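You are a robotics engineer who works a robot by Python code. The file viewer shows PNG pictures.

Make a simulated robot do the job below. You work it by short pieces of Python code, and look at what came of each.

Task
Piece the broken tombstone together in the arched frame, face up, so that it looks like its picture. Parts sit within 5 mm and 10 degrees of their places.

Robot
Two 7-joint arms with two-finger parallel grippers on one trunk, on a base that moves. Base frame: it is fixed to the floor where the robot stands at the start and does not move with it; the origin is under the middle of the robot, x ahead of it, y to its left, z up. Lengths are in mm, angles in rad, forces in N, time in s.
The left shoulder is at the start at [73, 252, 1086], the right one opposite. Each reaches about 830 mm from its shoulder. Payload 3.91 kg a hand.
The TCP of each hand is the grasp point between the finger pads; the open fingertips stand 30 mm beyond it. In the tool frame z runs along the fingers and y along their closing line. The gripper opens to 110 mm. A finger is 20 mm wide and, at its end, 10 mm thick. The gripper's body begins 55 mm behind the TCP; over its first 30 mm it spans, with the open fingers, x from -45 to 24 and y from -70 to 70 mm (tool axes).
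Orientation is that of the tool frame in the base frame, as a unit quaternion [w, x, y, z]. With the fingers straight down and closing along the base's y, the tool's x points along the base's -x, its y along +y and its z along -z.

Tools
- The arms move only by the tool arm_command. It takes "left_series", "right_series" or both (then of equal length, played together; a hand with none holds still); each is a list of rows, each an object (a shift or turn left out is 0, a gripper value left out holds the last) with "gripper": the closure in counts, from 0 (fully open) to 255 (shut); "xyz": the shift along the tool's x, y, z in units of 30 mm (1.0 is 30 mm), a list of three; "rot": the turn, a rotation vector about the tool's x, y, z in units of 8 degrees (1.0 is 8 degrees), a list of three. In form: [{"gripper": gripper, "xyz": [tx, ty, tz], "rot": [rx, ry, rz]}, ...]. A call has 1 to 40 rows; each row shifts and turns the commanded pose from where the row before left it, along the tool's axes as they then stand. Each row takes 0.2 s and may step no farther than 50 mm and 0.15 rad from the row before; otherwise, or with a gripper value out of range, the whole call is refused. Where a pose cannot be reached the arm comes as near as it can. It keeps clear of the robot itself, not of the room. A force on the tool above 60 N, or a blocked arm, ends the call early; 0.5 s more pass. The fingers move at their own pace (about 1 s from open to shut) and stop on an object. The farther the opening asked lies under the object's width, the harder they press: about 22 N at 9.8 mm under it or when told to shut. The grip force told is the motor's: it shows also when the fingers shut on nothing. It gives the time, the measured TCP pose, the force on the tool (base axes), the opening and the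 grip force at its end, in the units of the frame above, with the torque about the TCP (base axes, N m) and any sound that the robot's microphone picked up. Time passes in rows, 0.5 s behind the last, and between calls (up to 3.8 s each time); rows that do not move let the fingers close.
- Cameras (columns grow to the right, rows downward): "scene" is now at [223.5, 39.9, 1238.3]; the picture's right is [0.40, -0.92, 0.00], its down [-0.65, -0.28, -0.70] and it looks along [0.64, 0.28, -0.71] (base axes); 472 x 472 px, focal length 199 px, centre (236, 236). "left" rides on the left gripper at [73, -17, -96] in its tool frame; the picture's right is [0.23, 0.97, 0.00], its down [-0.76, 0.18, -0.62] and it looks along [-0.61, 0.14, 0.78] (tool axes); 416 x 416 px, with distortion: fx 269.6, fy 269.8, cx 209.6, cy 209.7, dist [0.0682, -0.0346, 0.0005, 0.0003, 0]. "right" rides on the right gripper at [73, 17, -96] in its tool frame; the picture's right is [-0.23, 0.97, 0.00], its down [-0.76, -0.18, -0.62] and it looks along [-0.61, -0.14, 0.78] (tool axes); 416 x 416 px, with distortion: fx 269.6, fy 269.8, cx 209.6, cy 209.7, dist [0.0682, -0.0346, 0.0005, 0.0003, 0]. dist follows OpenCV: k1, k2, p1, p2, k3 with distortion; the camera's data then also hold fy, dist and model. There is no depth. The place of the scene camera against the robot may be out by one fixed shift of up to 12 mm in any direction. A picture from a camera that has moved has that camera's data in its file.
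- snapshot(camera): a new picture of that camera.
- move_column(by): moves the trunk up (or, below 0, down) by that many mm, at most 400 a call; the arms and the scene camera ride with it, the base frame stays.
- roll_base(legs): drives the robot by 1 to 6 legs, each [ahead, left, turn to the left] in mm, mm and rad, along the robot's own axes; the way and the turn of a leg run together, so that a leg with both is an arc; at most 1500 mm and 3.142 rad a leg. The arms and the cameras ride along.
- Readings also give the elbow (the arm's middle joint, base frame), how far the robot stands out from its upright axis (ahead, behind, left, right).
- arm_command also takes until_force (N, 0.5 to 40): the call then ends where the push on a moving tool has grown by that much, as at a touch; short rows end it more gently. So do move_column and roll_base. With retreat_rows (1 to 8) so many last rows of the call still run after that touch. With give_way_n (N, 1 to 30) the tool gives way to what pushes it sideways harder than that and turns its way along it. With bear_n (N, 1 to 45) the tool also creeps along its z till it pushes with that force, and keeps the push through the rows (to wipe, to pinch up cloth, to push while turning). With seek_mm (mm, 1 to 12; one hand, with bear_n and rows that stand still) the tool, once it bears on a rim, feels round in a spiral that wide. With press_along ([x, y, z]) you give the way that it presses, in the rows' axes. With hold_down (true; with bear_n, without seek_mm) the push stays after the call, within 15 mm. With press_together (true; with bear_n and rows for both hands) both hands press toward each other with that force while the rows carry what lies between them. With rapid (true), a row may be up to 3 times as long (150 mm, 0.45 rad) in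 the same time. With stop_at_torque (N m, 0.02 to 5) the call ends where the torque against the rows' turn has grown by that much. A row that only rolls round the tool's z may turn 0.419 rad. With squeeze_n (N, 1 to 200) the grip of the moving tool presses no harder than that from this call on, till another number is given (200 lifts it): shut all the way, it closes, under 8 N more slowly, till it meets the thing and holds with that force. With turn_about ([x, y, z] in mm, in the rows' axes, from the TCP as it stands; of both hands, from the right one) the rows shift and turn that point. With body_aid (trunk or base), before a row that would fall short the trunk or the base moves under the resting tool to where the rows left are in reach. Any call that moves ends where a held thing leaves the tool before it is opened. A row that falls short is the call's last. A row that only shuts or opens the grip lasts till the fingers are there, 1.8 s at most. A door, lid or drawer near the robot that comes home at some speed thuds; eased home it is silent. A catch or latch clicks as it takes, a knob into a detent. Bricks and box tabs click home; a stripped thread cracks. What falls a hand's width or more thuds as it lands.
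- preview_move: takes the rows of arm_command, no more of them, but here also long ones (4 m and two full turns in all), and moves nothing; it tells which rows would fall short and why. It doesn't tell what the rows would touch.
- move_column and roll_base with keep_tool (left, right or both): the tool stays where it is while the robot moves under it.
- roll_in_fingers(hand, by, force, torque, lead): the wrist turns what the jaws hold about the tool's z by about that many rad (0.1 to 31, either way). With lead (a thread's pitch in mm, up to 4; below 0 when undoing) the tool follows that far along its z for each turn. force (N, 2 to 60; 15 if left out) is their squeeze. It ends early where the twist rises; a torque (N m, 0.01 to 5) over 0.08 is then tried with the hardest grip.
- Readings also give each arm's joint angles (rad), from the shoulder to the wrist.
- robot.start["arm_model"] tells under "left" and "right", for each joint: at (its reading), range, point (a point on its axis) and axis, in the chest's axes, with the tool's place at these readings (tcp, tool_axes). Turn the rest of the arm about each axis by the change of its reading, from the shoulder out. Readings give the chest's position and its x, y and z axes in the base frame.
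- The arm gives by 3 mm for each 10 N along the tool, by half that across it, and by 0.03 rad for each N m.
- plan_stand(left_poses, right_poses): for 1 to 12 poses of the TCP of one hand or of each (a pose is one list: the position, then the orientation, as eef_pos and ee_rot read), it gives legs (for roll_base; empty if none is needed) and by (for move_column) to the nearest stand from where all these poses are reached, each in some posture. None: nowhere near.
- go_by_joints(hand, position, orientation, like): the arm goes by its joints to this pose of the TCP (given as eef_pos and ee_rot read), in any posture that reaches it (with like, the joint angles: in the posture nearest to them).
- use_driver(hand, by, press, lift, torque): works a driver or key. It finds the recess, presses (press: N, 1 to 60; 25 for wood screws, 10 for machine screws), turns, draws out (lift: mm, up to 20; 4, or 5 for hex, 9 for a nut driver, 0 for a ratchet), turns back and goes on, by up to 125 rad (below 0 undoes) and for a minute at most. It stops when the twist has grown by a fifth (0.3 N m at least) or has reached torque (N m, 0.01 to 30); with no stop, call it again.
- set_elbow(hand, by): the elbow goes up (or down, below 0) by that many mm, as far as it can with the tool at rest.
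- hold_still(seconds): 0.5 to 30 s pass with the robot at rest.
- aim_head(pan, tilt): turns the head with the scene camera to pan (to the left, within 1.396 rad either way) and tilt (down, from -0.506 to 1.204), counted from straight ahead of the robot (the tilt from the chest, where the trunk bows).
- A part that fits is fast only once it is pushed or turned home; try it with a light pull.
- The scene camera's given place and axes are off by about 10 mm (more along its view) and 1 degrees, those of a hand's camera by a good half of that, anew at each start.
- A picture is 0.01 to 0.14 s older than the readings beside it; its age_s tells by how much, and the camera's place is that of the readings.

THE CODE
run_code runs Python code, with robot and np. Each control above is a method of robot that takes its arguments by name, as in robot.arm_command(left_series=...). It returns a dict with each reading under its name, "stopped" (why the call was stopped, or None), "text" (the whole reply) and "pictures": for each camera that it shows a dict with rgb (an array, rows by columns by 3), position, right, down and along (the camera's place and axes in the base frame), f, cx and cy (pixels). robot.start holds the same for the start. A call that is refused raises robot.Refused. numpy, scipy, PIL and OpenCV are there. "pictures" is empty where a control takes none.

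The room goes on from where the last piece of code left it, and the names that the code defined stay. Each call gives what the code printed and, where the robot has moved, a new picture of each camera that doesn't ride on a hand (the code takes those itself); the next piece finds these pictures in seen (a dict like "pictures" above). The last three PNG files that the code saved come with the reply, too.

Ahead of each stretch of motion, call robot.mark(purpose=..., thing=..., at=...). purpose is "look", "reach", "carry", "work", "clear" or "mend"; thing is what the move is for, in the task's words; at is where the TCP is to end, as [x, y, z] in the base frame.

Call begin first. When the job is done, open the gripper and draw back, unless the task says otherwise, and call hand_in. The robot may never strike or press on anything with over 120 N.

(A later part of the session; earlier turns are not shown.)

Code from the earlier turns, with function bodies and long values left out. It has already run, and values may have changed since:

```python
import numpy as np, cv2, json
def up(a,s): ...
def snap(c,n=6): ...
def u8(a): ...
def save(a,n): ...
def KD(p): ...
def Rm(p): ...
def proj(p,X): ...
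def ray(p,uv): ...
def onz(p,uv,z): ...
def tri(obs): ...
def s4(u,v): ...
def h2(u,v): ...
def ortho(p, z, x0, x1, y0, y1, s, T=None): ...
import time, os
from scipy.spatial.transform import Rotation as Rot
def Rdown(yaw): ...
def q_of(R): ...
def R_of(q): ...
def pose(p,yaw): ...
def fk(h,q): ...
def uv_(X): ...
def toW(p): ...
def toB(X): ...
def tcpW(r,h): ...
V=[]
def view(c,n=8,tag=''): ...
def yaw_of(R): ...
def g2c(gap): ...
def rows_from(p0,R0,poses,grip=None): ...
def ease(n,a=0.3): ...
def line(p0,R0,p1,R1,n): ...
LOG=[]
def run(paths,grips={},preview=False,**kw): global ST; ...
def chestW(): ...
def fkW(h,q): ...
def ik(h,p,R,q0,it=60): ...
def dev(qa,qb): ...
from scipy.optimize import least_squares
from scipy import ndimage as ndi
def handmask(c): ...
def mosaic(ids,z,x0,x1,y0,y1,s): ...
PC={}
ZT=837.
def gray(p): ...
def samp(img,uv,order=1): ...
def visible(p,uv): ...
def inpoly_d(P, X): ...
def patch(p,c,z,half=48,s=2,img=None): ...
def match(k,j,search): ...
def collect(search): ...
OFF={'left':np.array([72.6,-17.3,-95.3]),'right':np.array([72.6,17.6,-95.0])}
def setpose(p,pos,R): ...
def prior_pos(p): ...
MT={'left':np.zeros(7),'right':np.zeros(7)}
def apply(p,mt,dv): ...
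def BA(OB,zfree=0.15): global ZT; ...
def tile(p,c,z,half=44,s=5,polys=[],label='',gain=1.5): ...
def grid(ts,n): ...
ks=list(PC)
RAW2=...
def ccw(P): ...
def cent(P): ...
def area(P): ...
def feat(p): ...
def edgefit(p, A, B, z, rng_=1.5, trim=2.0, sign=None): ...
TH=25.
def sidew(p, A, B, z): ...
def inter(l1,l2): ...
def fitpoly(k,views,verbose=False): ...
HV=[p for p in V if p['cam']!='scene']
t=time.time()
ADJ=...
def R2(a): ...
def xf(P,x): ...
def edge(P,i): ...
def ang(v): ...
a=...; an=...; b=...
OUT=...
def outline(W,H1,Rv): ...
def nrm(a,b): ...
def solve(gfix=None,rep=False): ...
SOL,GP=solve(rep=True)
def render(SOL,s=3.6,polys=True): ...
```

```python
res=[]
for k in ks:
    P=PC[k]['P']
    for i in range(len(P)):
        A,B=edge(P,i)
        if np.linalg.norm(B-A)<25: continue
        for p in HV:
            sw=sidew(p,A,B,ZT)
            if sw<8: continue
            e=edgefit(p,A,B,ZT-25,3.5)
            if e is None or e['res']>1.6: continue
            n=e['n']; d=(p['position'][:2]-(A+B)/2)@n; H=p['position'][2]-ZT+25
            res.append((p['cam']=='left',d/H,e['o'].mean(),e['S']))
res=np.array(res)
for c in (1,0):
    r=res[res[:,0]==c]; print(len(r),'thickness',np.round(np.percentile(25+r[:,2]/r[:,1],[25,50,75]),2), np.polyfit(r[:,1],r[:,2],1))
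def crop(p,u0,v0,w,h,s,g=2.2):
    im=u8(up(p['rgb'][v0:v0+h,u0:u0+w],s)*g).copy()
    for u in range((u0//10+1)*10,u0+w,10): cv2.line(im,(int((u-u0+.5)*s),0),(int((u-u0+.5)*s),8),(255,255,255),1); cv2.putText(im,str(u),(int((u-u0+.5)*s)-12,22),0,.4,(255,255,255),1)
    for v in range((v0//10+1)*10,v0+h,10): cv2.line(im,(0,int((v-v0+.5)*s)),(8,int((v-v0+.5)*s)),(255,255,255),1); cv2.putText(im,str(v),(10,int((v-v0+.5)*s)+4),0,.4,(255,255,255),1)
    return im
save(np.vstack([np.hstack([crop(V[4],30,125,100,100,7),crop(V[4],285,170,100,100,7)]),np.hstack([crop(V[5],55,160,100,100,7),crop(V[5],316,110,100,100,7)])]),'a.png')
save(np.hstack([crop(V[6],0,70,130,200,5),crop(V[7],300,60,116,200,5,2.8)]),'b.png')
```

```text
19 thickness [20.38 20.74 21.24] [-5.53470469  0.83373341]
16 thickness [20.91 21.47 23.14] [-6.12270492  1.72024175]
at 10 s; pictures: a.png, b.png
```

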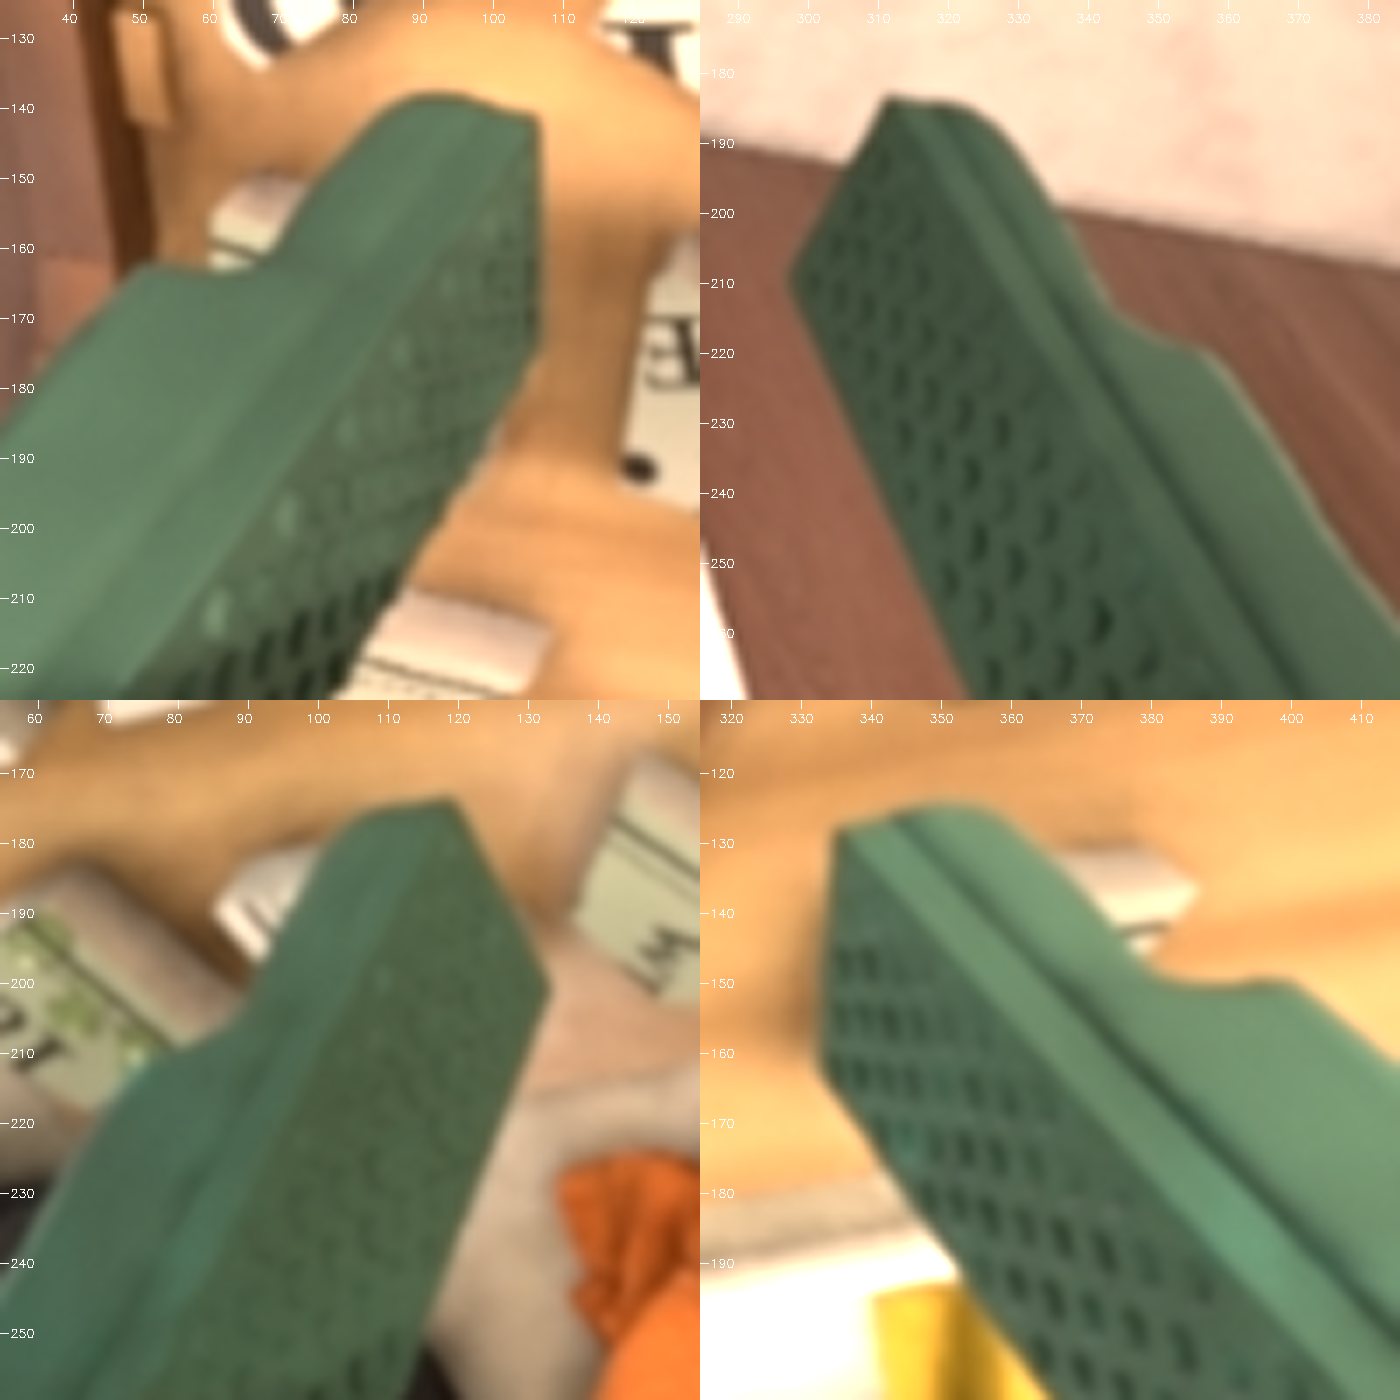

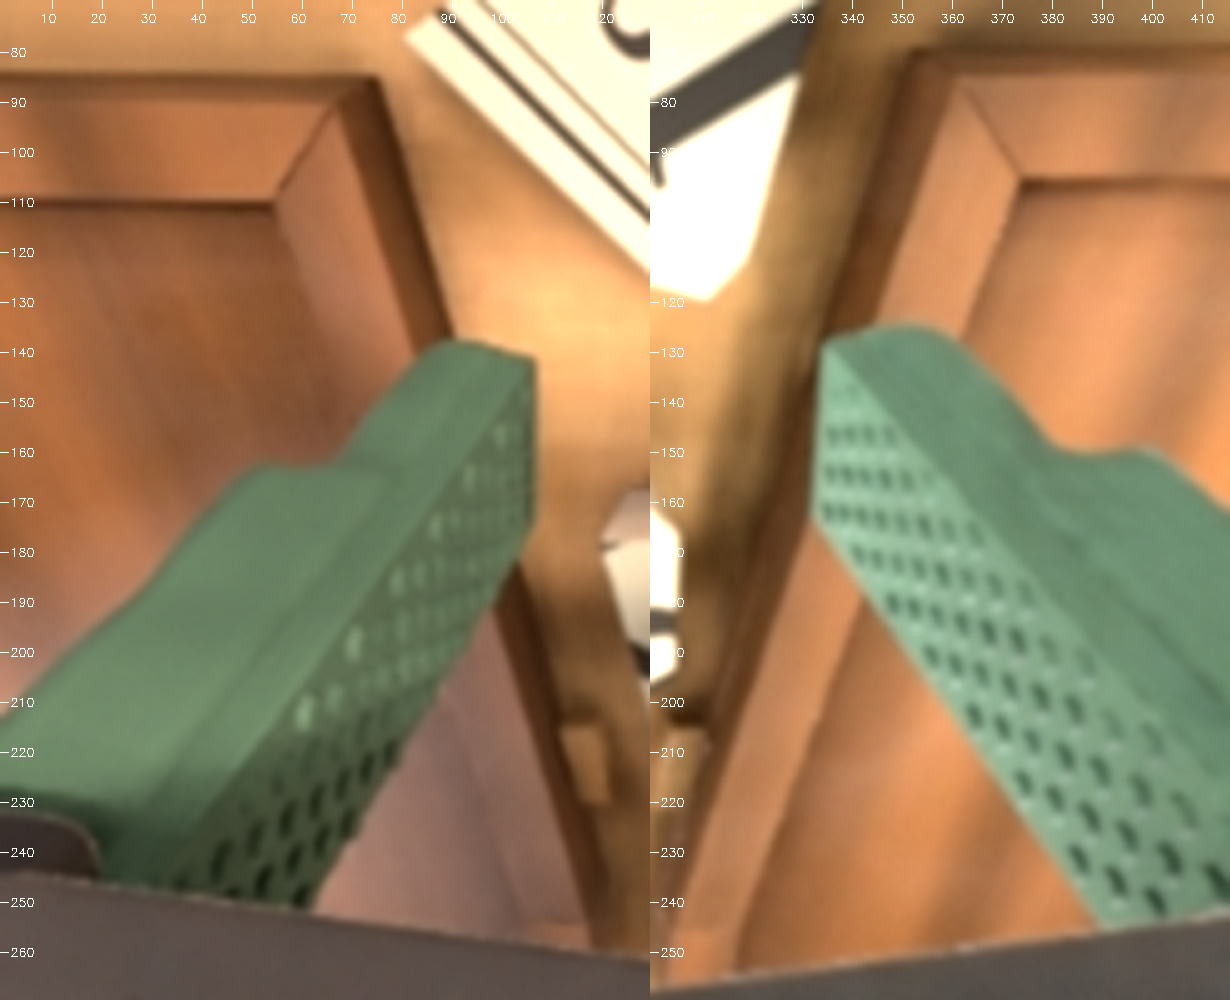

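```python
FING={'left':np.array([(106.8,141.0),(106.8,174.8),(311.2,183.0),(296.8,209.5)]),'right':np.array([(119.0,173.3),(133.5,201.0),(334.7,128.0),(331.7,162.0)])}
RC0={}
for c in ('left','right'):
    RC0[c]=Rot.from_matrix([p['R0']@p['Rt'] for p in V if p['cam']==c]).mean().as_matrix()   # tool -> cam nominal
    OFF[c]=np.mean([p['Rt'].T@(p['pos0']-p['tcp']) for p in V if p['cam']==c],0); print(c,OFF[c],np.round(RC0[c],4))
OFF['left']=np.array([72.6,-17.5,-95.2]); OFF['right']=np.array([72.6,17.5,-95.2])
def camtool(c,mt=None):
    mt=MT[c] if mt is None else mt
    p={'f':269.6*(1+mt[6]),'fy':269.8*(1+mt[6]),'cx':209.6,'cy':209.7,'dist':V[1]['dist']}
    setpose(p,OFF[c]+RC0[c].T@mt[:3],Rot.from_rotvec(mt[3:6]).as_matrix()@RC0[c]); return p
def tips(g,w): return np.array([(w,-g/2,30),(-w,-g/2,30),(w,g/2,30),(-w,g/2,30)])
for c,g in (('left',110),('right',110)):
    def f(x):
        mt=MT[c].copy(); mt[:3]=x[:3]; return (proj(camtool(c,mt),tips(g,x[3]))-FING[c]).ravel()
    o=least_squares(f,[0,0,0,10]); print(c,np.round(o.x,2),np.round(o.fun,2),np.round(MT[c][:3],2))
    def f(x):
        mt=MT[c].copy(); mt[:6]=x[:6]; return (proj(camtool(c,mt),tips(g,x[6]))-FING[c]).ravel()
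    o=least_squares(f,[0,0,0,0,0,0,10]); print(c,np.round(o.x,3),np.round(o.fun,2))
print('FL in',tri([(V[6],(54.5,109.8)),(V[1],h2(336,346))]))
print('FL out',tri([(V[6],(67.5,89.5)),(V[1],h2(352,321))]))
print('FR in',tri([(V[7],(373.5,105)),(V[2],h2(640,209))]))
print('FR out',tri([(V[7],(361.5,84.5)),(V[2],h2(609,198))]))
```

```text
left [ 72.50783708 -17.38702247 -95.72652117] [[ 2.277e-01  9.737e-01 -2.000e-04]
 [-7.612e-01  1.778e-01 -6.236e-01]
 [-6.072e-01  1.421e-01  7.817e-01]]
right [ 72.70002894  17.87985326 -94.65542324] [[-0.2272  0.9738  0.0012]
 [-0.7614 -0.1769 -0.6236]
 [-0.6071 -0.1427  0.7817]]
left [-0.56 -0.74 -3.99  9.67] [-0.04 -0.04  0.16 -0.57  0.13  0.12 -0.27  0.55] [ 1.02 -1.13 -4.47]
left [-4.28   0.858 -3.332 -0.026 -0.024 -0.013  9.567] [ 0.11  0.18 -0.13 -0.17  0.12 -0.17 -0.12  0.14]
right [-6.95  0.97  1.3   9.36] [ 0.1   0.03 -0.18 -0.41 -0.33 -0.08  0.43  0.43] [-5.19  0.45  0.15]
right [-1.2531e+01 -1.4320e+00  1.0960e+00  2.6000e-02 -2.9000e-02 -6.0000e-03
  9.4920e+00] [ 0.1   0.11 -0.11 -0.09  0.05 -0.12 -0.07  0.11]
FL in (array([582.37171906, 126.42742028, 829.33600023]), [array([-0.6,  1.1]), array([ 0.3, -0.6])])
FL out (array([567.11854859, 139.83119697, 821.87348397]), [array([ 0.2, -0.4]), array([-0.1,  0.2])])
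FR in (array([585.27881635, -63.4391739 , 827.57115343]), [array([-0.8, -4.7]), array([1.9, 2.1])])
FR out (array([569.55302571, -78.06705804, 825.04412578]), [array([-1.3, -5.7]), array([2.4, 2.3])])
at 10 s; pictures: none, as the robot has not moved
```

```python
FR=np.array([582.5,31.0,0.0,192.,175.,96.,15.,827.])  # u0,v0,psi,W,H1,R,rimw,zrim
def fpoly(F,outer=False):
    w=F[6] if outer else 0; wa=w/np.cos(np.pi/24)
    O=outline(F[3]+2*w,F[4],F[5]+wa); O[0,0]-=w; O[-1,0]-=w
    return xf(O,F[:3])
def frame_obs(views,rng_=2.0,which=(0,1)):
    FO=[]
    for p in views:
        for outer in which:
            O=fpoly(FR,outer)
            for i in range(15):
                A,B=edge(O,i); L=np.linalg.norm(B-A); ns=max(1,int(round(L/45)))
                for s in range(ns):
                    a,b=A+(B-A)*s/ns,A+(B-A)*(s+1)/ns
                    sw=sidew(p,a,b,FR[7])*(1 if outer else -1)*0.5
                    e=edgefit(p,a,b,FR[7],rng_)
                    if e is None or e['res']>1.7 or e['S']<0.25: continue
                    if 0<sw<2.5*e['res']: continue
                    uv=proj(p,np.c_[e['pts'],[FR[7]]*2])
                    FO.append((p['id'],outer,i,uv,0.25*e['res']/e['S']))
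    return FO
def fres(p,obs,F):
    if not obs: return np.zeros(0)
    X=onz(p,np.concatenate([o[3] for o in obs]),F[7])[:,:2].reshape(-1,2,2); O=[fpoly(F,0),fpoly(F,1)]; r=[]
    for o,x in zip(obs,X):
        A,B=edge(O[o[1]],o[2]); r.append((x-A)@nrm(A,B)/o[4])
    return np.concatenate(r)
def BA2(OB,FO,zfree=0.1,rep=True):
    global ZT,FR
    keys=sorted({o[0] for o in OB}); ki={k:i for i,k in enumerate(keys)}; ids=sorted({o[1] for o in OB}|{o[0] for o in FO})
    X0=np.array([onz(V[[o for o in OB if o[0]==k][0][1]],[o for o in OB if o[0]==k][0][2],ZT)[0] for k in keys])
    by={j:[o for o in OB if o[1]==j] for j in ids}; fb={j:[o for o in FO if o[0]==j] for j in ids}; N=24
    def unpack(x): return {'left':x[:7],'right':x[7:14]},x[14],x[15],x[16:24],x[N:N+6*len(ids)].reshape(-1,6),x[N+6*len(ids):].reshape(-1,3)
    cache={}
    def f(x,rep=False):
        mt,z,w,F,dv,X=unpack(x); r=[]
        for n,j in enumerate(ids):
            p=V[j]; o=by[j]; Xi=X[[ki[a[0]] for a in o]]
            key=(j,mt.get(p['cam'],np.zeros(0)).tobytes(),dv[n].tobytes(),Xi.tobytes(),F.tobytes() if fb[j] else 0)
            if key in cache and not rep: r+=cache[key]; continue
            apply(p,mt.get(p['cam']),dv[n]); rr=[]
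            e=proj(p,Xi)-np.array([a[2] for a in o]) if o else np.zeros((1,2))
            if o: rr.append((e/np.array([a[3] for a in o])[:,None]).ravel())
            fr=fres(p,fb[j],F); rr.append(fr)
            rr.append(dv[n]/(np.r_[[15]*3,[.03]*3] if p['cam']=='scene' else np.r_[[.7]*3,[.0015]*3])); r+=rr; cache[key]=rr
            if rep: print(j,p['cam'],len(o),'rms',np.round(np.sqrt((e**2).mean()),2),len(fr),np.round(np.median(np.abs(fr)),1) if len(fr) else '',np.round(dv[n,:3],1),np.round(dv[n,3:]*1e3,1))
        for c in mt:
            r.append(mt[c]/np.r_[[3.5]*3,[.008]*3,.003]); r.append((proj(camtool(c,mt[c]),tips(110,w))-FING[c]).ravel()/0.4)
        r.append((X[:,2]-z)/zfree); r.append([(F[5]-F[3]/2)/0.3])
        return np.concatenate(r)
    x0=np.r_[MT['left'],MT['right'],ZT,9.5,FR,np.zeros(6*len(ids)),X0.ravel()]
    o=least_squares(f,x0,x_scale='jac',loss='soft_l1',f_scale=1.5,max_nfev=25); f(o.x,True)
    mt,z,w,F,dv,X=unpack(o.x); MT.update(mt); ZT=z; FR=F.copy()
    sd=np.sqrt(np.diag(np.linalg.inv(o.jac.T@o.jac)))
    print('z',z,sd[14],'w',w,'F',np.round(F,3),np.round(sd[16:24],2)); print({c:np.round(mt[c]*np.r_[1,1,1,[1e3]*4],1) for c in mt},np.round(sd[:14]*np.r_[1,1,1,[1e3]*4,1,1,1,[1e3]*4],1))
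    return dict(zip(keys,X))
for k in ks: PC[k]['uv']=proj(V[PC[k]['ref']],np.c_[PC[k]['P'],np.full(len(PC[k]['P']),ZT)])
def drawP(im,p,P,z,s,col=(255,0,0),closed=True):
    P=np.asarray(P); n=len(P); pts=np.concatenate([np.linspace(P[i],P[(i+1)%n],8) for i in range(n if closed else n-1)])
    uv=proj(p,np.c_[pts,np.full(len(pts),z)])
    if np.abs(uv).max()<3000: cv2.polylines(im,[np.round(((uv+.5)*s-.5)*16).astype(np.int32)],False,col,1,cv2.LINE_AA,4)
def showframe(ids):
    out=[]
    for i in ids:
        im=u8(up(V[i]['rgb'][:290],2)*1.7).copy(); drawP(im,V[i],fpoly(FR),FR[7],2,(0,255,0)); drawP(im,V[i],fpoly(FR,1),FR[7],2,(0,255,255)); out.append(im)
    return grid(out,2)
save(showframe([1,2,4,5]),'a.png')
```

```text
at 10 s; pictures: a.png
```

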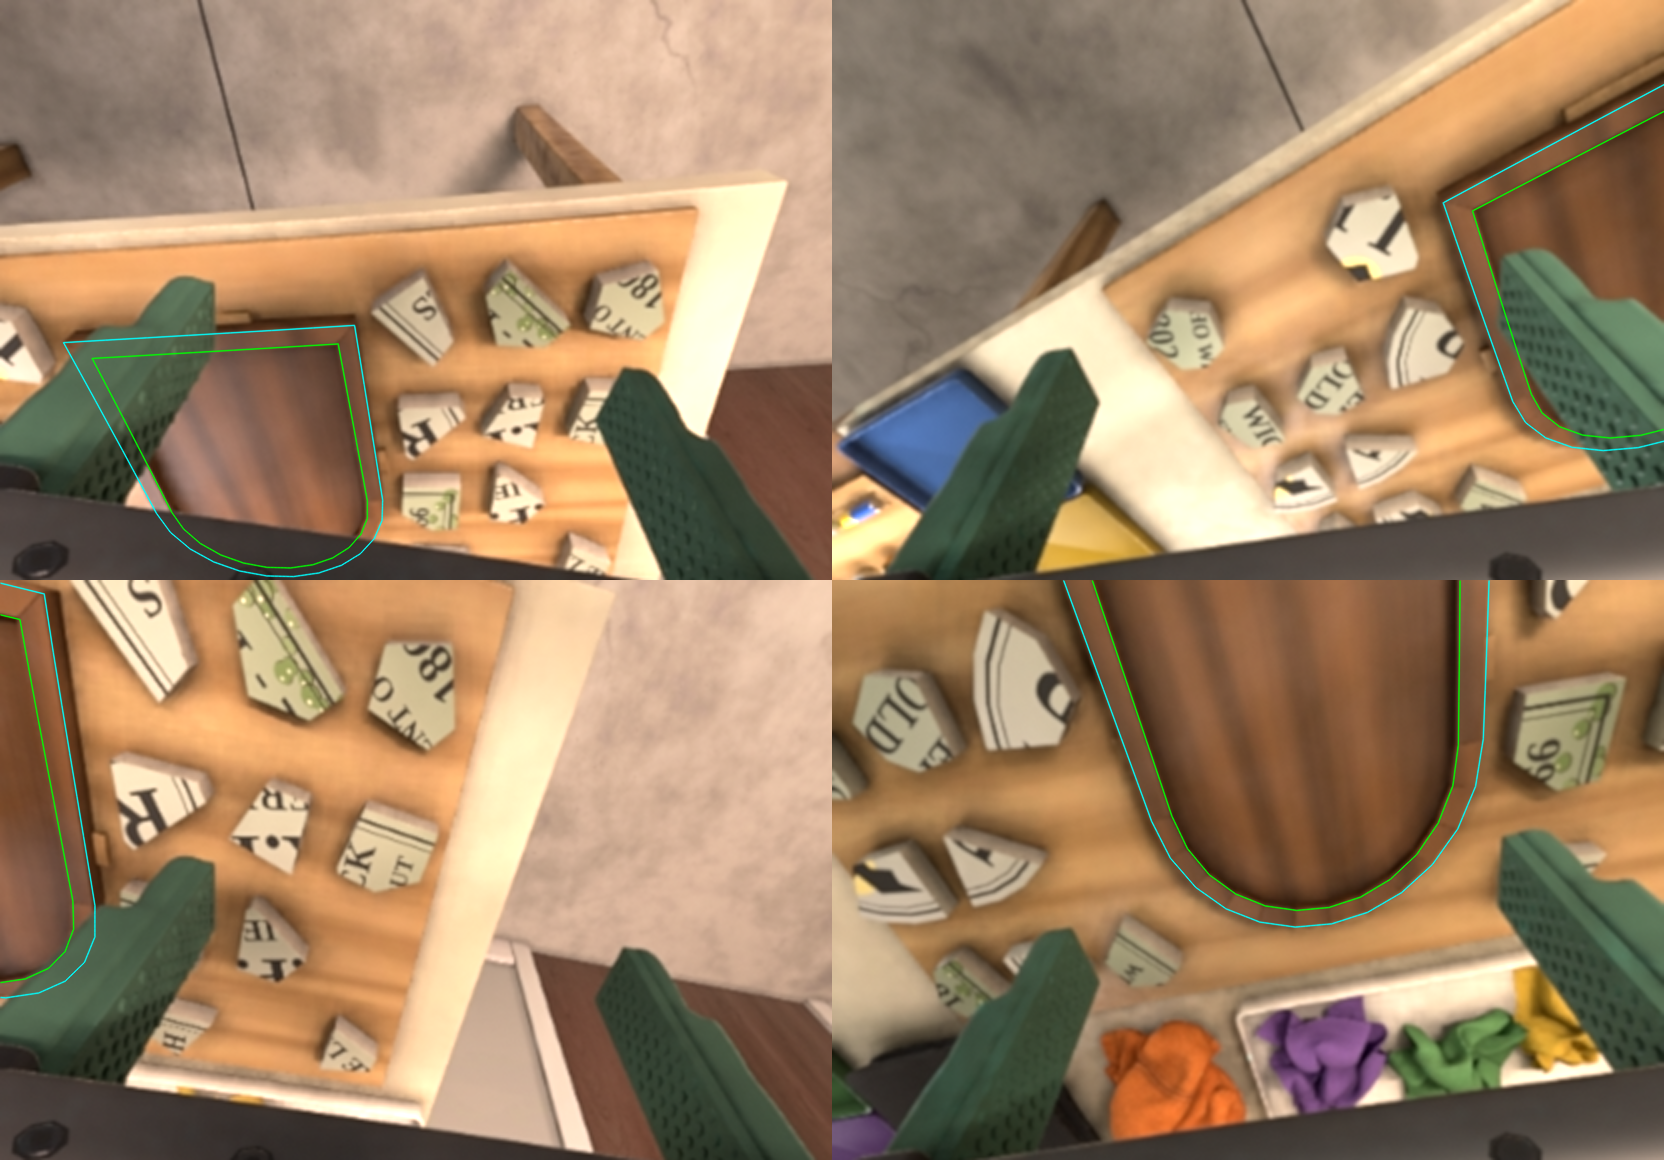

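```python
t=time.time()
OB=collect(3)
for it in range(2):
    FO=frame_obs(HV,2.5 if it==0 else 1.5); print(len(FO)); XC=BA2(OB,FO)
print(time.time()-t)
def toolpose(p):
    ct=camtool(p['cam']); R=Rm(p).T@Rm(ct); return p['position']-R@ct['position'],R
cm={'left':[l for l in LOG if l[0]=='left'],'right':[l for l in LOG if l[0]=='right']}
for p in V[6:14]:
    l=cm[p['cam']][(p['id']-6)//2]; t_,R=toolpose(p); print(p['id'],'vs cmd',np.round(t_-l[1][0],1),np.round(Rot.from_matrix(R@l[1][1].T).as_rotvec()*1e3,1),'vs reading',np.round(t_-l[2][0],1),'vs fk',np.round(t_-fkW(p['cam'],p['q'])[0],1))
```

```text
82
0 scene 5 rms 0.04 0  [ 0.7 -0.3 -8.3] [ -1.1 -33.2   5.3]
1 left 7 rms 0.04 6 0.4 [0.3 0.1 0.1] [-0.   0.5 -0.3]
2 right 7 rms 0.06 12 0.1 [0.2 0.5 0.1] [-0.9  0.2 -0.6]
3 scene 18 rms 0.1 0  [ -2.3  -1.  -13. ] [ -5.2 -25.4   6.8]
4 left 6 rms 0.03 16 0.3 [-0.  -0.1  0.1] [ 0.   0.1 -1.1]
5 right 6 rms 0.09 36 0.3 [ 0.   0.6 -0.1] [ 0.2 -0.2 -0.2]
6 left 5 rms 0.01 14 0.3 [-0.2  0.3 -0.4] [-0.6 -0.8 -0.3]
7 right 6 rms 0.03 20 0.4 [-0.4 -0.4  0.1] [ 0.8 -0.1 -0.8]
8 left 5 rms 0.02 12 0.3 [ 0.7 -0.1  0. ] [0.5 0.8 0.7]
9 right 6 rms 0.11 22 0.4 [ 0.3 -0.1 -0. ] [-0.6  0.8  0.2]
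10 left 3 rms 0.06 14 0.2 [-0.2  0.1  0.4] [-0.1 -0.3  0.3]
11 right 4 rms 0.06 12 0.3 [-0.2 -0.3 -0.3] [ 0.7 -0.4  1.6]
12 left 2 rms 0.01 0  [-0.4 -0.4 -0.2] [ 0.3 -0.5  0.3]
13 right 3 rms 0.03 0  [ 0.  -0.2  0.1] [ 0.3  0.1 -0.6]
z 831.375509878195 0.4676265341860959 w 9.511060653633848 F [ 5.82203e+02  2.90360e+01 -2.00000e-03  1.90659e+02  1.75457e+02
  9.52110e+01  1.55780e+01  8.27138e+02] [0.38 0.35 0.   0.32 0.38 0.31 0.06 0.51]
{'left': array([ -0.6,  -0.4,  -3.9, -15.6,  -2.9,  -6.1,   1. ]), 'right': array([-6.8,  0.8,  1.2,  9.4,  5.2,  3. ,  0.3])} [0.3 0.3 0.5 1.9 1.8 1.3 2.3 0.3 0.3 0.4 1.6 1.6 1.3 2. ]
85
0 scene 5 rms 0.04 0  [ 0.7 -0.3 -8.3] [ -1.1 -33.3   5.3]
1 left 7 rms 0.04 6 0.2 [0.3 0.1 0.1] [-0.   0.5 -0.3]
2 right 7 rms 0.06 14 0.2 [0.2 0.5 0.1] [-0.9  0.1 -0.4]
3 scene 18 rms 0.1 0  [ -2.3  -1.  -12.9] [ -5.2 -25.5   6.8]
4 left 6 rms 0.03 16 0.3 [-0.  -0.1  0.1] [ 0.   0.1 -1.1]
5 right 6 rms 0.1 40 0.4 [ 0.   0.6 -0.1] [ 0.2 -0.2 -0.2]
6 left 5 rms 0.02 14 0.4 [-0.2  0.3 -0.4] [-0.6 -0.8 -0.4]
7 right 6 rms 0.03 20 0.5 [-0.4 -0.4  0.1] [ 0.8 -0.1 -0.8]
8 left 5 rms 0.02 12 0.2 [ 0.7 -0.1  0. ] [0.5 0.8 0.6]
9 right 6 rms 0.11 22 0.4 [ 0.3 -0.1 -0. ] [-0.7  0.8  0.2]
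10 left 3 rms 0.06 14 0.3 [-0.2  0.1  0.4] [-0.1 -0.3  0.4]
11 right 4 rms 0.05 12 0.3 [-0.2 -0.3 -0.3] [ 0.6 -0.4  1.5]
12 left 2 rms 0.01 0  [-0.4 -0.4 -0.2] [ 0.4 -0.5  0.3]
13 right 3 rms 0.03 0  [ 0.  -0.2  0.1] [ 0.3  0.1 -0.6]
z 831.3637895429154 0.4675745538658251 w 9.512102067834459 F [ 5.82208e+02  2.90350e+01 -2.00000e-03  1.90685e+02  1.75424e+02
  9.52340e+01  1.55650e+01  8.27122e+02] [0.38 0.35 0.   0.32 0.38 0.31 0.06 0.51]
{'left': array([ -0.6,  -0.4,  -3.9, -15.7,  -3. ,  -6.1,   1. ]), 'right': array([-6.8,  0.8,  1.2,  9.5,  5.2,  3. ,  0.4])} [0.3 0.3 0.5 1.9 1.8 1.3 2.3 0.3 0.3 0.4 1.6 1.6 1.3 2. ]
43.2990517616272
6 vs cmd [0.2 0.4 0.3] [-0.7  3.   0.6] vs reading [-0.4 -0.3 -0.9] vs fk [ 0.4  0.2 -0.4]
7 vs cmd [ 0.8 -1.2  1. ] [ 0.1 -0.5  0.6] vs reading [-0.3  0.3 -0.1] vs fk [-0.   0.  -0.4]
8 vs cmd [-0.2  1.3  0.4] [-0.6  4.  -0. ] vs reading [0.3 0.6 0.2] vs fk [ 0.2  0.3 -1.8]
9 vs cmd [ 0.7 -1.   0.2] [-2.2  1.1 -0.2] vs reading [-0.4  0.1 -0.6] vs fk [-0.3  0.3 -2.3]
10 vs cmd [1.6 0.9 0.6] [-2.   4.9 -0.8] vs reading [-0.1  0.6  0.7] vs fk [ 0.1  0.8 -2.3]
11 vs cmd [-0.8 -1.6  1.9] [-0.7 -0.6  0.1] vs reading [-0.8  0.4 -1.2] vs fk [-0.   0.2 -1.8]
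12 vs cmd [0.8 1.  1.5] [-4.3  2.2 -1.3] vs reading [-0.4 -1.2  0. ] vs fk [-0.  -0.  -0.4]
13 vs cmd [-1.1 -0.5  1. ] [-0.3 -0.8 -2.3] vs reading [1.  0.4 0.2] vs fk [-0.4  0.2 -0.1]
at 10 s; pictures: none, as the robot has not moved
```

```python
HV=[p for p in V if p['cam']!='scene']
TH=20.
for k in ks: PC[k]['P']=onz(V[PC[k]['ref']],PC[k]['uv'],ZT)[:,:2]
def fitlines(k,views,P=None,z=None,rng_=1.3):
    P=PC[k]['P'] if P is None else P; z=ZT if z is None else z; out=[]
    for i in range(len(P)):
        A,B=edge(P,i); L=np.linalg.norm(B-A); m=[]
        for p in views:
            e=edgefit(p,A,B,z,rng_)
            if e is None or e['res']>1.5: continue
            sw=sidew(p,A,B,z); sig=0.2*e['res']/max(e['S'],.2)*(1 if sw<0 else 2.2 if sw>3*e['res'] else 4)
            for s,o in zip(e['s'],e['o']): m.append((s/L,o,sig,p['id'],sw))
        out.append(np.array(m).reshape(-1,5))
    return out
def polyoff(P,off):
    Ls=[]
    for i in range(len(P)):
        A,B=edge(P,i); n=nrm(A,B); a,b=A+off[i,0]*n,B+off[i,1]*n; n=nrm(a,b); Ls.append((n,n@a,a,b))
    return np.array([inter(Ls[i-1],Ls[i]) if Ls[i-1][0]@Ls[i][0]<0.9 else (Ls[i-1][3]+Ls[i][2])/2 for i in range(len(P))])
OUT+= [('R6',2,1),('R6',3,2),('R6',4,3),('R2',2,4),('R2',3,5),('R2',4,6),('R2',5,7),('R5',2,7),('R5',3,8),('R5',4,9),('R4',1,10),('R4',2,11),('R4',3,12)]
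def joint(ME):
    idx={};n=64
    for k in ks: idx[k]=n; n+=2*len(PC[k]['P'])
    def f(x):
        g,W,H1,Rv=x[60:64]; E={}; r=[];nm=[]
        for n,k in enumerate(ks):
            Q=xf(PC[k]['Q'],x[3*n:3*n+3]); off=x[idx[k]:idx[k]+2*len(Q)].reshape(-1,2); B=np.roll(Q,-1,0); t=(B-Q)/np.linalg.norm(B-Q,axis=1)[:,None]; N=np.c_[t[:,1],-t[:,0]]
            E[k]=(Q+N*off[:,:1],B+N*off[:,1:]); r+=list(off.ravel()/0.8); nm+=[(k,'prior')]*off.size
            for i,m in enumerate(ME[k]):
                r+=list((off[i,0]+(off[i,1]-off[i,0])*m[:,0]-m[:,1])/m[:,2]); nm+=[(k,i,'meas',int(v)) for v in m[:,3]]
        for k,i,m,j in ADJ:
            a,b,c,d=E[k][0][i],E[k][1][i],E[m][0][j],E[m][1][j]; n=nrm(a,b)
            r+=[((d-a)@n-g)/.08,((c-a)@n-g)/.08,((a+b-c-d)@[-n[1],n[0]]/2)/2]; nm+=[(k,i,m,j)]*3
        O=outline(W,H1,Rv)
        for k,i,o in OUT:
            A,B=edge(O,o); n=nrm(A,B); r+=[(E[k][0][i]-A)@n/.08,(E[k][1][i]-A)@n/.08]; nm+=[(k,i,'out')]*2
        r.append((Rv-W/2)/.2); nm.append('R')
        return np.array(r),nm
    x0=np.r_[np.concatenate([SOL[k] for k in ks]),1.2,189.5,175.5,94.7,np.zeros(n-64)]
    o=least_squares(lambda x:f(x)[0],x0,loss='soft_l1',max_nfev=25); r,nm=f(o.x)
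    print('g,W,H1,R',np.round(o.x[60:64],2),np.round(np.sqrt(np.diag(np.linalg.inv(o.jac.T@o.jac)))[60:64],2)); print([(b,round(a,1)) for a,b in zip(r,nm) if abs(a)>3])
    for n,k in enumerate(ks):
        SOL[k]=o.x[3*n:3*n+3].copy(); off=o.x[idx[k]:idx[k]+2*len(PC[k]['P'])].reshape(-1,2)
        PC[k]['Q']=polyoff(PC[k]['Q'],off); PC[k]['P']=PC[k]['Q']+PC[k]['c']
    return o.x[60:64]
t=time.time()
for k in ks: PC[k]['c']=cent(PC[k]['P']); PC[k]['Q']=PC[k]['P']-PC[k]['c']
for it in range(2):
    ME={k:fitlines(k,HV,rng_=1.6 if it==0 else 1.0) for k in ks}; GP=joint(ME)
print(time.time()-t)
save(render(SOL,4),'a.png')
```

```text
g,W,H1,R [  1.04 189.69 176.29  95.09] [0.34 0.91 1.27 0.57]
[(('L8', 0, 'meas', 4), np.float64(3.7)), (('R1', 0, 'meas', 13), np.float64(-11.3)), (('R6', 6, 'meas', 7), np.float64(3.2)), (('R7', 2, 'meas', 5), np.float64(3.3)), (('R7', 2, 'meas', 7), np.float64(5.5)), (('R1', 2, 'R10', 0), np.float64(4.3)), (('R6', 6, 'R9', 2), np.float64(22.4)), (('R9', 3, 'R2', 0), np.float64(-4.3))]
g,W,H1,R [  1.04 189.66 176.17  95.07] [0.33 0.88 1.23 0.55]
[(('R6', 6, 'meas', 7), np.float64(3.2)), (('R6', 6, 'meas', 9), np.float64(4.0)), (('R7', 2, 'meas', 5), np.float64(3.0)), (('R7', 2, 'meas', 7), np.float64(5.3)), (('R6', 6, 'R9', 2), np.float64(9.2))]
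67.65097284317017
at 10 s; pictures: a.png
```

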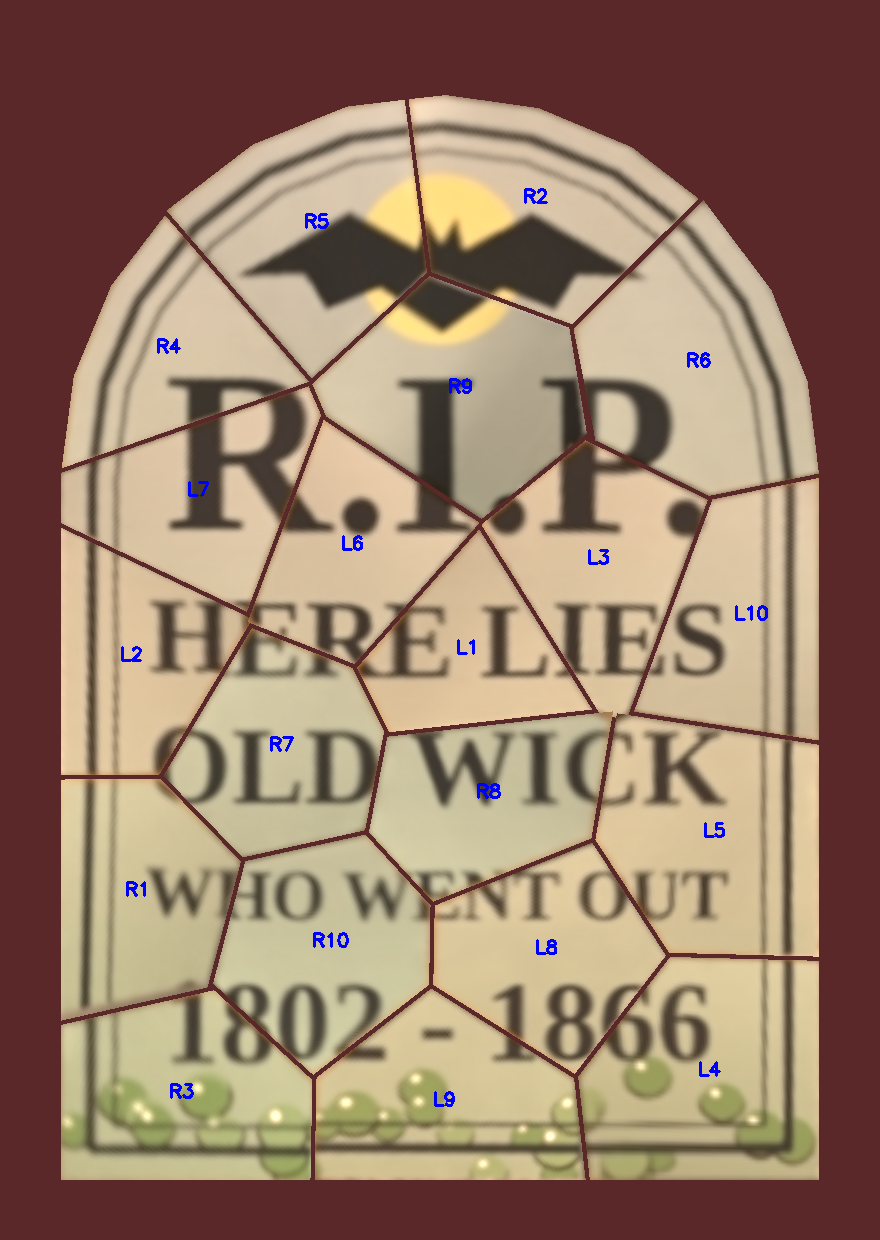

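```python
def clipstrip(P,t,lo,hi):
    for sg,b in((1,lo),(-1,-hi)):
        d=sg*(P@t)-b; Q=[]
        for i in range(len(P)):
            j=(i+1)%len(P)
            if d[i]>=0: Q.append(P[i])
            if d[i]*d[j]<0: Q.append(P[i]+(P[j]-P[i])*d[i]/(d[i]-d[j]))
        P=np.array(Q)
        if len(P)<3: return None
    return P
def normals(P):
    t=np.roll(P,-1,0)-P; t=t/np.linalg.norm(t,axis=1)[:,None]; return np.c_[t[:,1],-t[:,0]]
def sep(A,B):
    na,nb=normals(A),normals(B)
    return max(((B@na.T).min(0)-(A*na).sum(1)).max(),((A@nb.T).min(0)-(B*nb).sum(1)).max())
def grasps(Q):
    G=[];N=normals(Q)
    for i in range(len(Q)):
        A,B=edge(Q,i); L=np.linalg.norm(B-A)
        if L<12: continue
        n=N[i]; t=(B-A)/L
        for s in np.arange(-20,20.1,1.):
            a0,a1=max(A@t,s-9.5),min(B@t,s+9.5)
            if a1-a0<10: continue
            C=clipstrip(Q,t,s-9.5,s+9.5); d=C@n; j=d.argmin(); b=C[j]@t; w=A@n-d[j]
            near=C[d<d[j]+0.7]@t
            if np.ptp(near)>8: b=(near.min()+near.max())/2; al=0; flat=True
            else:
                flat=False
                if abs(b-s)<7: al=0
                else:
                    e=[np.degrees(np.arccos(min(1,-N[m]@n))) for m in range(len(Q)) if -N[m]@n>0 and min(edge(Q,m)[0]@t,edge(Q,m)[1]@t)-.01<=(s+np.sign(b-s)*9.4)<=max(edge(Q,m)[0]@t,edge(Q,m)[1]@t)+.01]
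                    al=min(e) if e else 40
                    if abs(b-s)<9.4: al=min(al,12)
            m=min(b-a0,a1-b)
            if al>13 or (m<3 and al==0) or m<-0.01: continue
            cost=(abs(b)/14)**2*.5+(abs(s)/14)**2*.3+(0 if al==0 else 0.5+al/15)+max(0,7-m)*0.06-(0.2 if flat else 0)
            G.append(dict(e=i,n=n,t=t,s=s,w=w,c=t*s+n*(A@n-w/2),cost=cost,al=al,m=m,b=b,flat=flat))
    return G
def fing(g,op,mg=1.):
    out=[]
    for sg in(1,-1):
        out.append(ccw(np.array([g['c']+sg*g['n']*(g['w']/2+a)+g['t']*b for a,b in((0,-10-mg),(10+op+mg,-10-mg),(10+op+mg,10+mg),(0,10+mg))])))
    return out
LAY={k:xf(PC[k]['Q'],SOL[k]) for k in ks}
NB={k:[m for m in ks if m!=k and sep(LAY[k],LAY[m])<14] for k in ks}
FO_=fpoly(FR,1)
for k in ks:
    G=grasps(PC[k]['Q']); 
    for g in G:
        fp=[f+PC[k]['c'] for f in fing(g,4.5)]
        g['pickhit']={m for m in ks if m!=k and min(sep(f,PC[m]['P']) for f in fp)<0}
        g['frame']=min(sep(f,FO_) for f in fp)
        fl=[xf(f,SOL[k]) for f in fing(g,2.5)]
        g['hit']={m for m in NB[k] if min(sep(f,LAY[m]) for f in fl)<0}
    PC[k]['G']=G
    best={}
    for g in G:
        if g['e'] not in best or g['cost']<best[g['e']]['cost']: best[g['e']]=g
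    print(k,'turn %.0f'%np.degrees((SOL[k][2]+np.pi)%(2*np.pi)-np.pi))
    for e,g in best.items(): print('    e',e,'w%.0f s%.0f b%.0f m%.0f al%.0f cost%.2f'%(g['w'],g['s'],g['b'],g['m'],g['al'],g['cost']),'flat' if g['flat'] else '',sorted(g['hit']),'PICK',sorted(g['pickhit']),'frame %.0f'%g['frame'] if g['frame']<2 else '')
print('cloth',tri([(V[0],(295,134)),(V[3],(298,117))]))
```

```text
L1 turn 41
    e 0 w48 s4 b6 m7 al0 cost0.12  ['L3', 'L6', 'R8', 'R9'] PICK [] 
    e 1 w46 s-4 b-6 m7 al0 cost0.12  ['L3', 'R7', 'R8'] PICK [] 
    e 2 w51 s-8 b-10 m7 al0 cost0.35  ['L10', 'L3', 'L5', 'L6', 'R8'] PICK [] 
    e 3 w46 s-6 b4 m-0 al6 cost1.38  ['L3', 'L6', 'R7'] PICK [] 
L2 turn -81
    e 0 w47 s-7 b-10 m7 al0 cost0.33  ['L6', 'L7', 'R7'] PICK [] 
    e 1 w62 s-9 b-18 m1 al12 cost2.61  ['L7', 'R1'] PICK [] 
    e 2 w53 s14 b19 m4 al0 cost1.43  ['L6', 'L7', 'R7'] PICK [] 
    e 4 w56 s2 b4 m8 al0 cost0.04  ['L7', 'R1'] PICK [] 
L3 turn -14
    e 0 w51 s0 b1 m9 al0 cost0.00  ['L1', 'L10', 'R6'] PICK [] 
    e 2 w51 s0 b-1 m8 al0 cost0.00  ['L1', 'L10', 'L6', 'R9'] PICK [] 
    e 3 w60 s-8 b-16 m1 al8 cost2.14  ['L1', 'L10', 'R6', 'R8'] PICK [] 
L4 turn 95
    e 0 w60 s0 b-0 m9 al0 cost0.00  ['L8', 'L9'] PICK [] 
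    e 1 w56 s0 b0 m9 al0 cost-0.20 flat ['L5'] PICK [] 
    e 2 w64 s2 b4 m7 al0 cost0.05  ['L8'] PICK [] 
    e 3 w61 s7 b-3 m-0 al7 cost1.45  ['L9'] PICK [] 
    e 4 w56 s0 b-0 m9 al0 cost-0.20 flat ['L5'] PICK [] 
L5 turn 97
    e 0 w57 s6 b-3 m0 al7 cost1.50  ['L10', 'L4'] PICK [] 
    e 1 w56 s0 b-1 m9 al0 cost0.00  ['L8', 'R8'] PICK [] 
    e 2 w57 s5 b7 m7 al0 cost0.16  ['L10', 'L4', 'L8'] PICK [] 
    e 3 w56 s-6 b3 m0 al10 cost1.66  ['R8'] PICK [] 
    e 4 w60 s-3 b-5 m7 al0 cost0.08  ['L10', 'L8'] PICK [] 
L6 turn -12
    e 0 w51 s6 b-4 m-0 al12 cost1.80  ['L1', 'R7', 'R9'] PICK [] 
    e 1 w46 s16 b19 m6 al0 cost1.38  ['L1', 'L3', 'L7', 'R4', 'R5', 'R9'] PICK [] 
    e 2 w53 s10 b12 m7 al0 cost0.53  ['L2', 'R7', 'R9'] PICK [] 
    e 3 w46 s-15 b-17 m7 al0 cost1.11  ['L1', 'L3', 'L7', 'R9'] PICK [] 
L7 turn -23
    e 1 w58 s10 b13 m7 al0 cost0.59  ['L2', 'R4', 'R5', 'R9'] PICK [] 
    e 2 w56 s-5 b-7 m8 al0 cost0.16  ['L6', 'R4'] PICK [] 
    e 4 w48 s0 b-2 m8 al0 cost0.01  ['L2', 'L6', 'R4', 'R7'] PICK [] 
L8 turn 41
    e 0 w51 s-3 b-5 m7 al0 cost0.08  ['L5', 'L9', 'R8'] PICK ['L9'] 
    e 1 w53 s-5 b-8 m7 al0 cost0.20  ['L4', 'R10', 'R8'] PICK [] 
    e 2 w53 s7 b9 m8 al0 cost0.28  ['L5', 'L9', 'R10'] PICK ['L9'] 
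    e 3 w52 s3 b5 m8 al0 cost0.07  ['L4', 'L9', 'R8'] PICK [] 
    e 4 w58 s0 b-0 m8 al0 cost0.00  ['L4', 'L5', 'L9', 'R10'] PICK [] 
L9 turn 45
    e 0 w48 s-2 b-4 m8 al0 cost0.04  ['L8', 'R10'] PICK [] 
    e 1 w67 s-12 b-15 m7 al0 cost0.81  ['L4', 'R3'] PICK ['L8'] 
    e 2 w56 s9 b18 m1 al12 cost2.60  ['L8', 'R10', 'R3'] PICK ['L8'] 
    e 4 w66 s-5 b4 m0 al8 cost1.52  ['L4', 'L8', 'R10', 'R3'] PICK [] 
L10 turn -40
    e 0 w46 s19 b22 m6 al0 cost1.86  ['L3', 'L5'] PICK [] 
    e 1 w65 s10 b12 m7 al0 cost0.55  ['L5', 'R6'] PICK [] 
    e 2 w46 s-20 b-23 m6 al0 cost2.02  ['L1', 'L3', 'L5', 'R8'] PICK [] 
    e 3 w64 s-9 b-12 m7 al0 cost0.49  ['L5', 'R6'] PICK [] 
R1 turn -37
    e 0 w45 s-6 b-8 m7 al0 cost0.23  ['R10', 'R7'] PICK [] 
    e 1 w59 s-10 b-12 m7 al0 cost0.55  ['L2', 'R3'] PICK [] 
    e 3 w60 s-2 b-9 m2 al12 cost1.79  ['R10', 'R3', 'R7'] PICK [] 
    e 4 w57 s-5 b4 m0 al12 cost1.83  ['L2', 'R3', 'R7'] PICK [] 
R2 turn 44
    e 0 w48 s0 b0 m10 al0 cost-0.20 flat ['R9'] PICK [] 
    e 1 w69 s-2 b-4 m7 al0 cost0.05  ['R5', 'R6'] PICK [] 
    e 3 w47 s-13 b-12 m5 al0 cost0.54 flat ['R6', 'R9'] PICK [] 
    e 4 w49 s12 b3 m0 al12 cost1.98  ['R9'] PICK [] 
    e 6 w69 s2 b4 m7 al0 cost0.05  ['R5', 'R6'] PICK [] 
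R3 turn 72
    e 0 w63 s-2 b-2 m7 al0 cost-0.18 flat ['L9', 'R10'] PICK [] 
    e 1 w61 s3 b8 m4 al0 cost0.39  ['R1', 'R10'] PICK [] 
    e 2 w46 s6 b-3 m0 al13 cost1.86  ['R1'] PICK [] 
    e 3 w63 s0 b3 m7 al0 cost-0.18 flat ['L9', 'R10'] PICK [] 
    e 4 w47 s6 b8 m7 al0 cost0.23  ['R1', 'R10'] PICK [] 
R4 turn 51
    e 0 w61 s-2 b-4 m7 al0 cost0.06  ['L7', 'R5'] PICK [] 
    e 1 w54 s-13 b-16 m7 al0 cost0.88  ['L6', 'L7', 'R5', 'R9'] PICK [] 
    e 2 w55 s-1 b-7 m3 al0 cost0.34  ['L6', 'L7', 'R5', 'R9'] PICK [] 
    e 4 w51 s8 b11 m7 al0 cost0.38  ['L7', 'R5'] PICK [] 
R5 turn 39
    e 0 w54 s6 b-3 m0 al5 cost1.36  ['R2', 'R9'] PICK [] 
    e 1 w63 s7 b9 m8 al0 cost0.28  ['R2', 'R4'] PICK [] 
    e 4 w54 s1 b10 m0 al5 cost1.55  ['R9'] PICK [] 
    e 5 w63 s-7 b-10 m7 al0 cost0.32  ['R2', 'R4'] PICK [] 
R6 turn 53
    e 1 w73 s7 b9 m7 al0 cost0.30  ['L10', 'R2'] PICK [] 
    e 2 w55 s-15 b-10 m3 al0 cost0.64 flat ['L3', 'R9'] PICK [] frame 0
    e 3 w55 s-4 b-8 m6 al0 cost0.24  ['L3', 'R9'] PICK [] 
    e 5 w69 s-1 b-3 m8 al0 cost0.02  ['L10', 'R2'] PICK [] 
    e 6 w55 s4 b9 m4 al0 cost0.40  ['L3', 'R9'] PICK [] 
R7 turn -28
    e 0 w53 s0 b-2 m7 al0 cost0.01  ['L1', 'L6', 'R1'] PICK [] 
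    e 1 w55 s0 b-1 m9 al0 cost0.00  ['L2', 'L6', 'L7', 'R10'] PICK [] 
    e 2 w52 s-6 b-12 m4 al0 cost0.63  ['L2', 'R1', 'R10', 'R8'] PICK [] 
    e 3 w54 s1 b7 m3 al0 cost0.38  ['L1', 'L2', 'L6', 'R1', 'R8'] PICK [] 
    e 4 w54 s0 b-1 m8 al0 cost0.00  ['L1', 'L6', 'R1', 'R10'] PICK [] 
    e 5 w50 s4 b6 m7 al0 cost0.13  ['L2', 'R10', 'R8'] PICK [] 
R8 turn -86
    e 0 w55 s0 b-2 m7 al0 cost-0.19 flat ['L5', 'L8', 'R7'] PICK [] 
    e 1 w65 s1 b5 m4 al0 cost0.22  ['L10', 'L3', 'L5', 'L8', 'R10'] PICK [] 
    e 2 w43 s-13 b-18 m5 al0 cost1.19  ['L1', 'L8', 'R10', 'R7'] PICK [] 
    e 3 w55 s2 b2 m7 al0 cost-0.19 flat ['L1', 'L5', 'L8', 'R7'] PICK [] 
    e 4 w42 s14 b17 m7 al0 cost1.02  ['L1', 'L8', 'R10', 'R7'] PICK [] 
R9 turn 58
    e 0 w52 s11 b14 m7 al0 cost0.67  ['L1', 'L6', 'R2', 'R6'] PICK [] 
    e 1 w55 s11 b7 m5 al0 cost0.20 flat ['L3', 'R2', 'R5', 'R6'] PICK [] 
    e 2 w66 s2 b8 m3 al0 cost0.41  ['L6', 'L7', 'R2', 'R4', 'R5', 'R6'] PICK [] 
    e 3 w52 s-10 b-16 m4 al0 cost1.00  ['L1', 'L3', 'L6', 'R2', 'R6'] PICK [] 
    e 4 w54 s17 b13 m5 al0 cost0.76 flat ['L1', 'L3', 'L6', 'L7', 'R4', 'R5'] PICK [] 
R10 turn -67
    e 0 w52 s1 b3 m8 al0 cost0.02  ['L8', 'L9', 'R1'] PICK [] 
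    e 1 w53 s6 b-4 m-0 al5 cost1.34  ['L8', 'R3', 'R8'] PICK [] 
    e 2 w53 s-1 b-3 m8 al0 cost0.02  ['L9', 'R1', 'R7'] PICK [] 
    e 4 w53 s-6 b3 m0 al5 cost1.34  ['L8', 'R3', 'R8'] PICK [] 
    e 5 w56 s5 b10 m5 al0 cost0.42  ['L9', 'R1', 'R3', 'R7'] PICK [] 
cloth (array([1096.93165172, -173.95476158,  916.73955689]), [array([ 0. , -0.1]), array([-0.1,  0.1])])
at 10 s; pictures: none, as the robot has not moved
```

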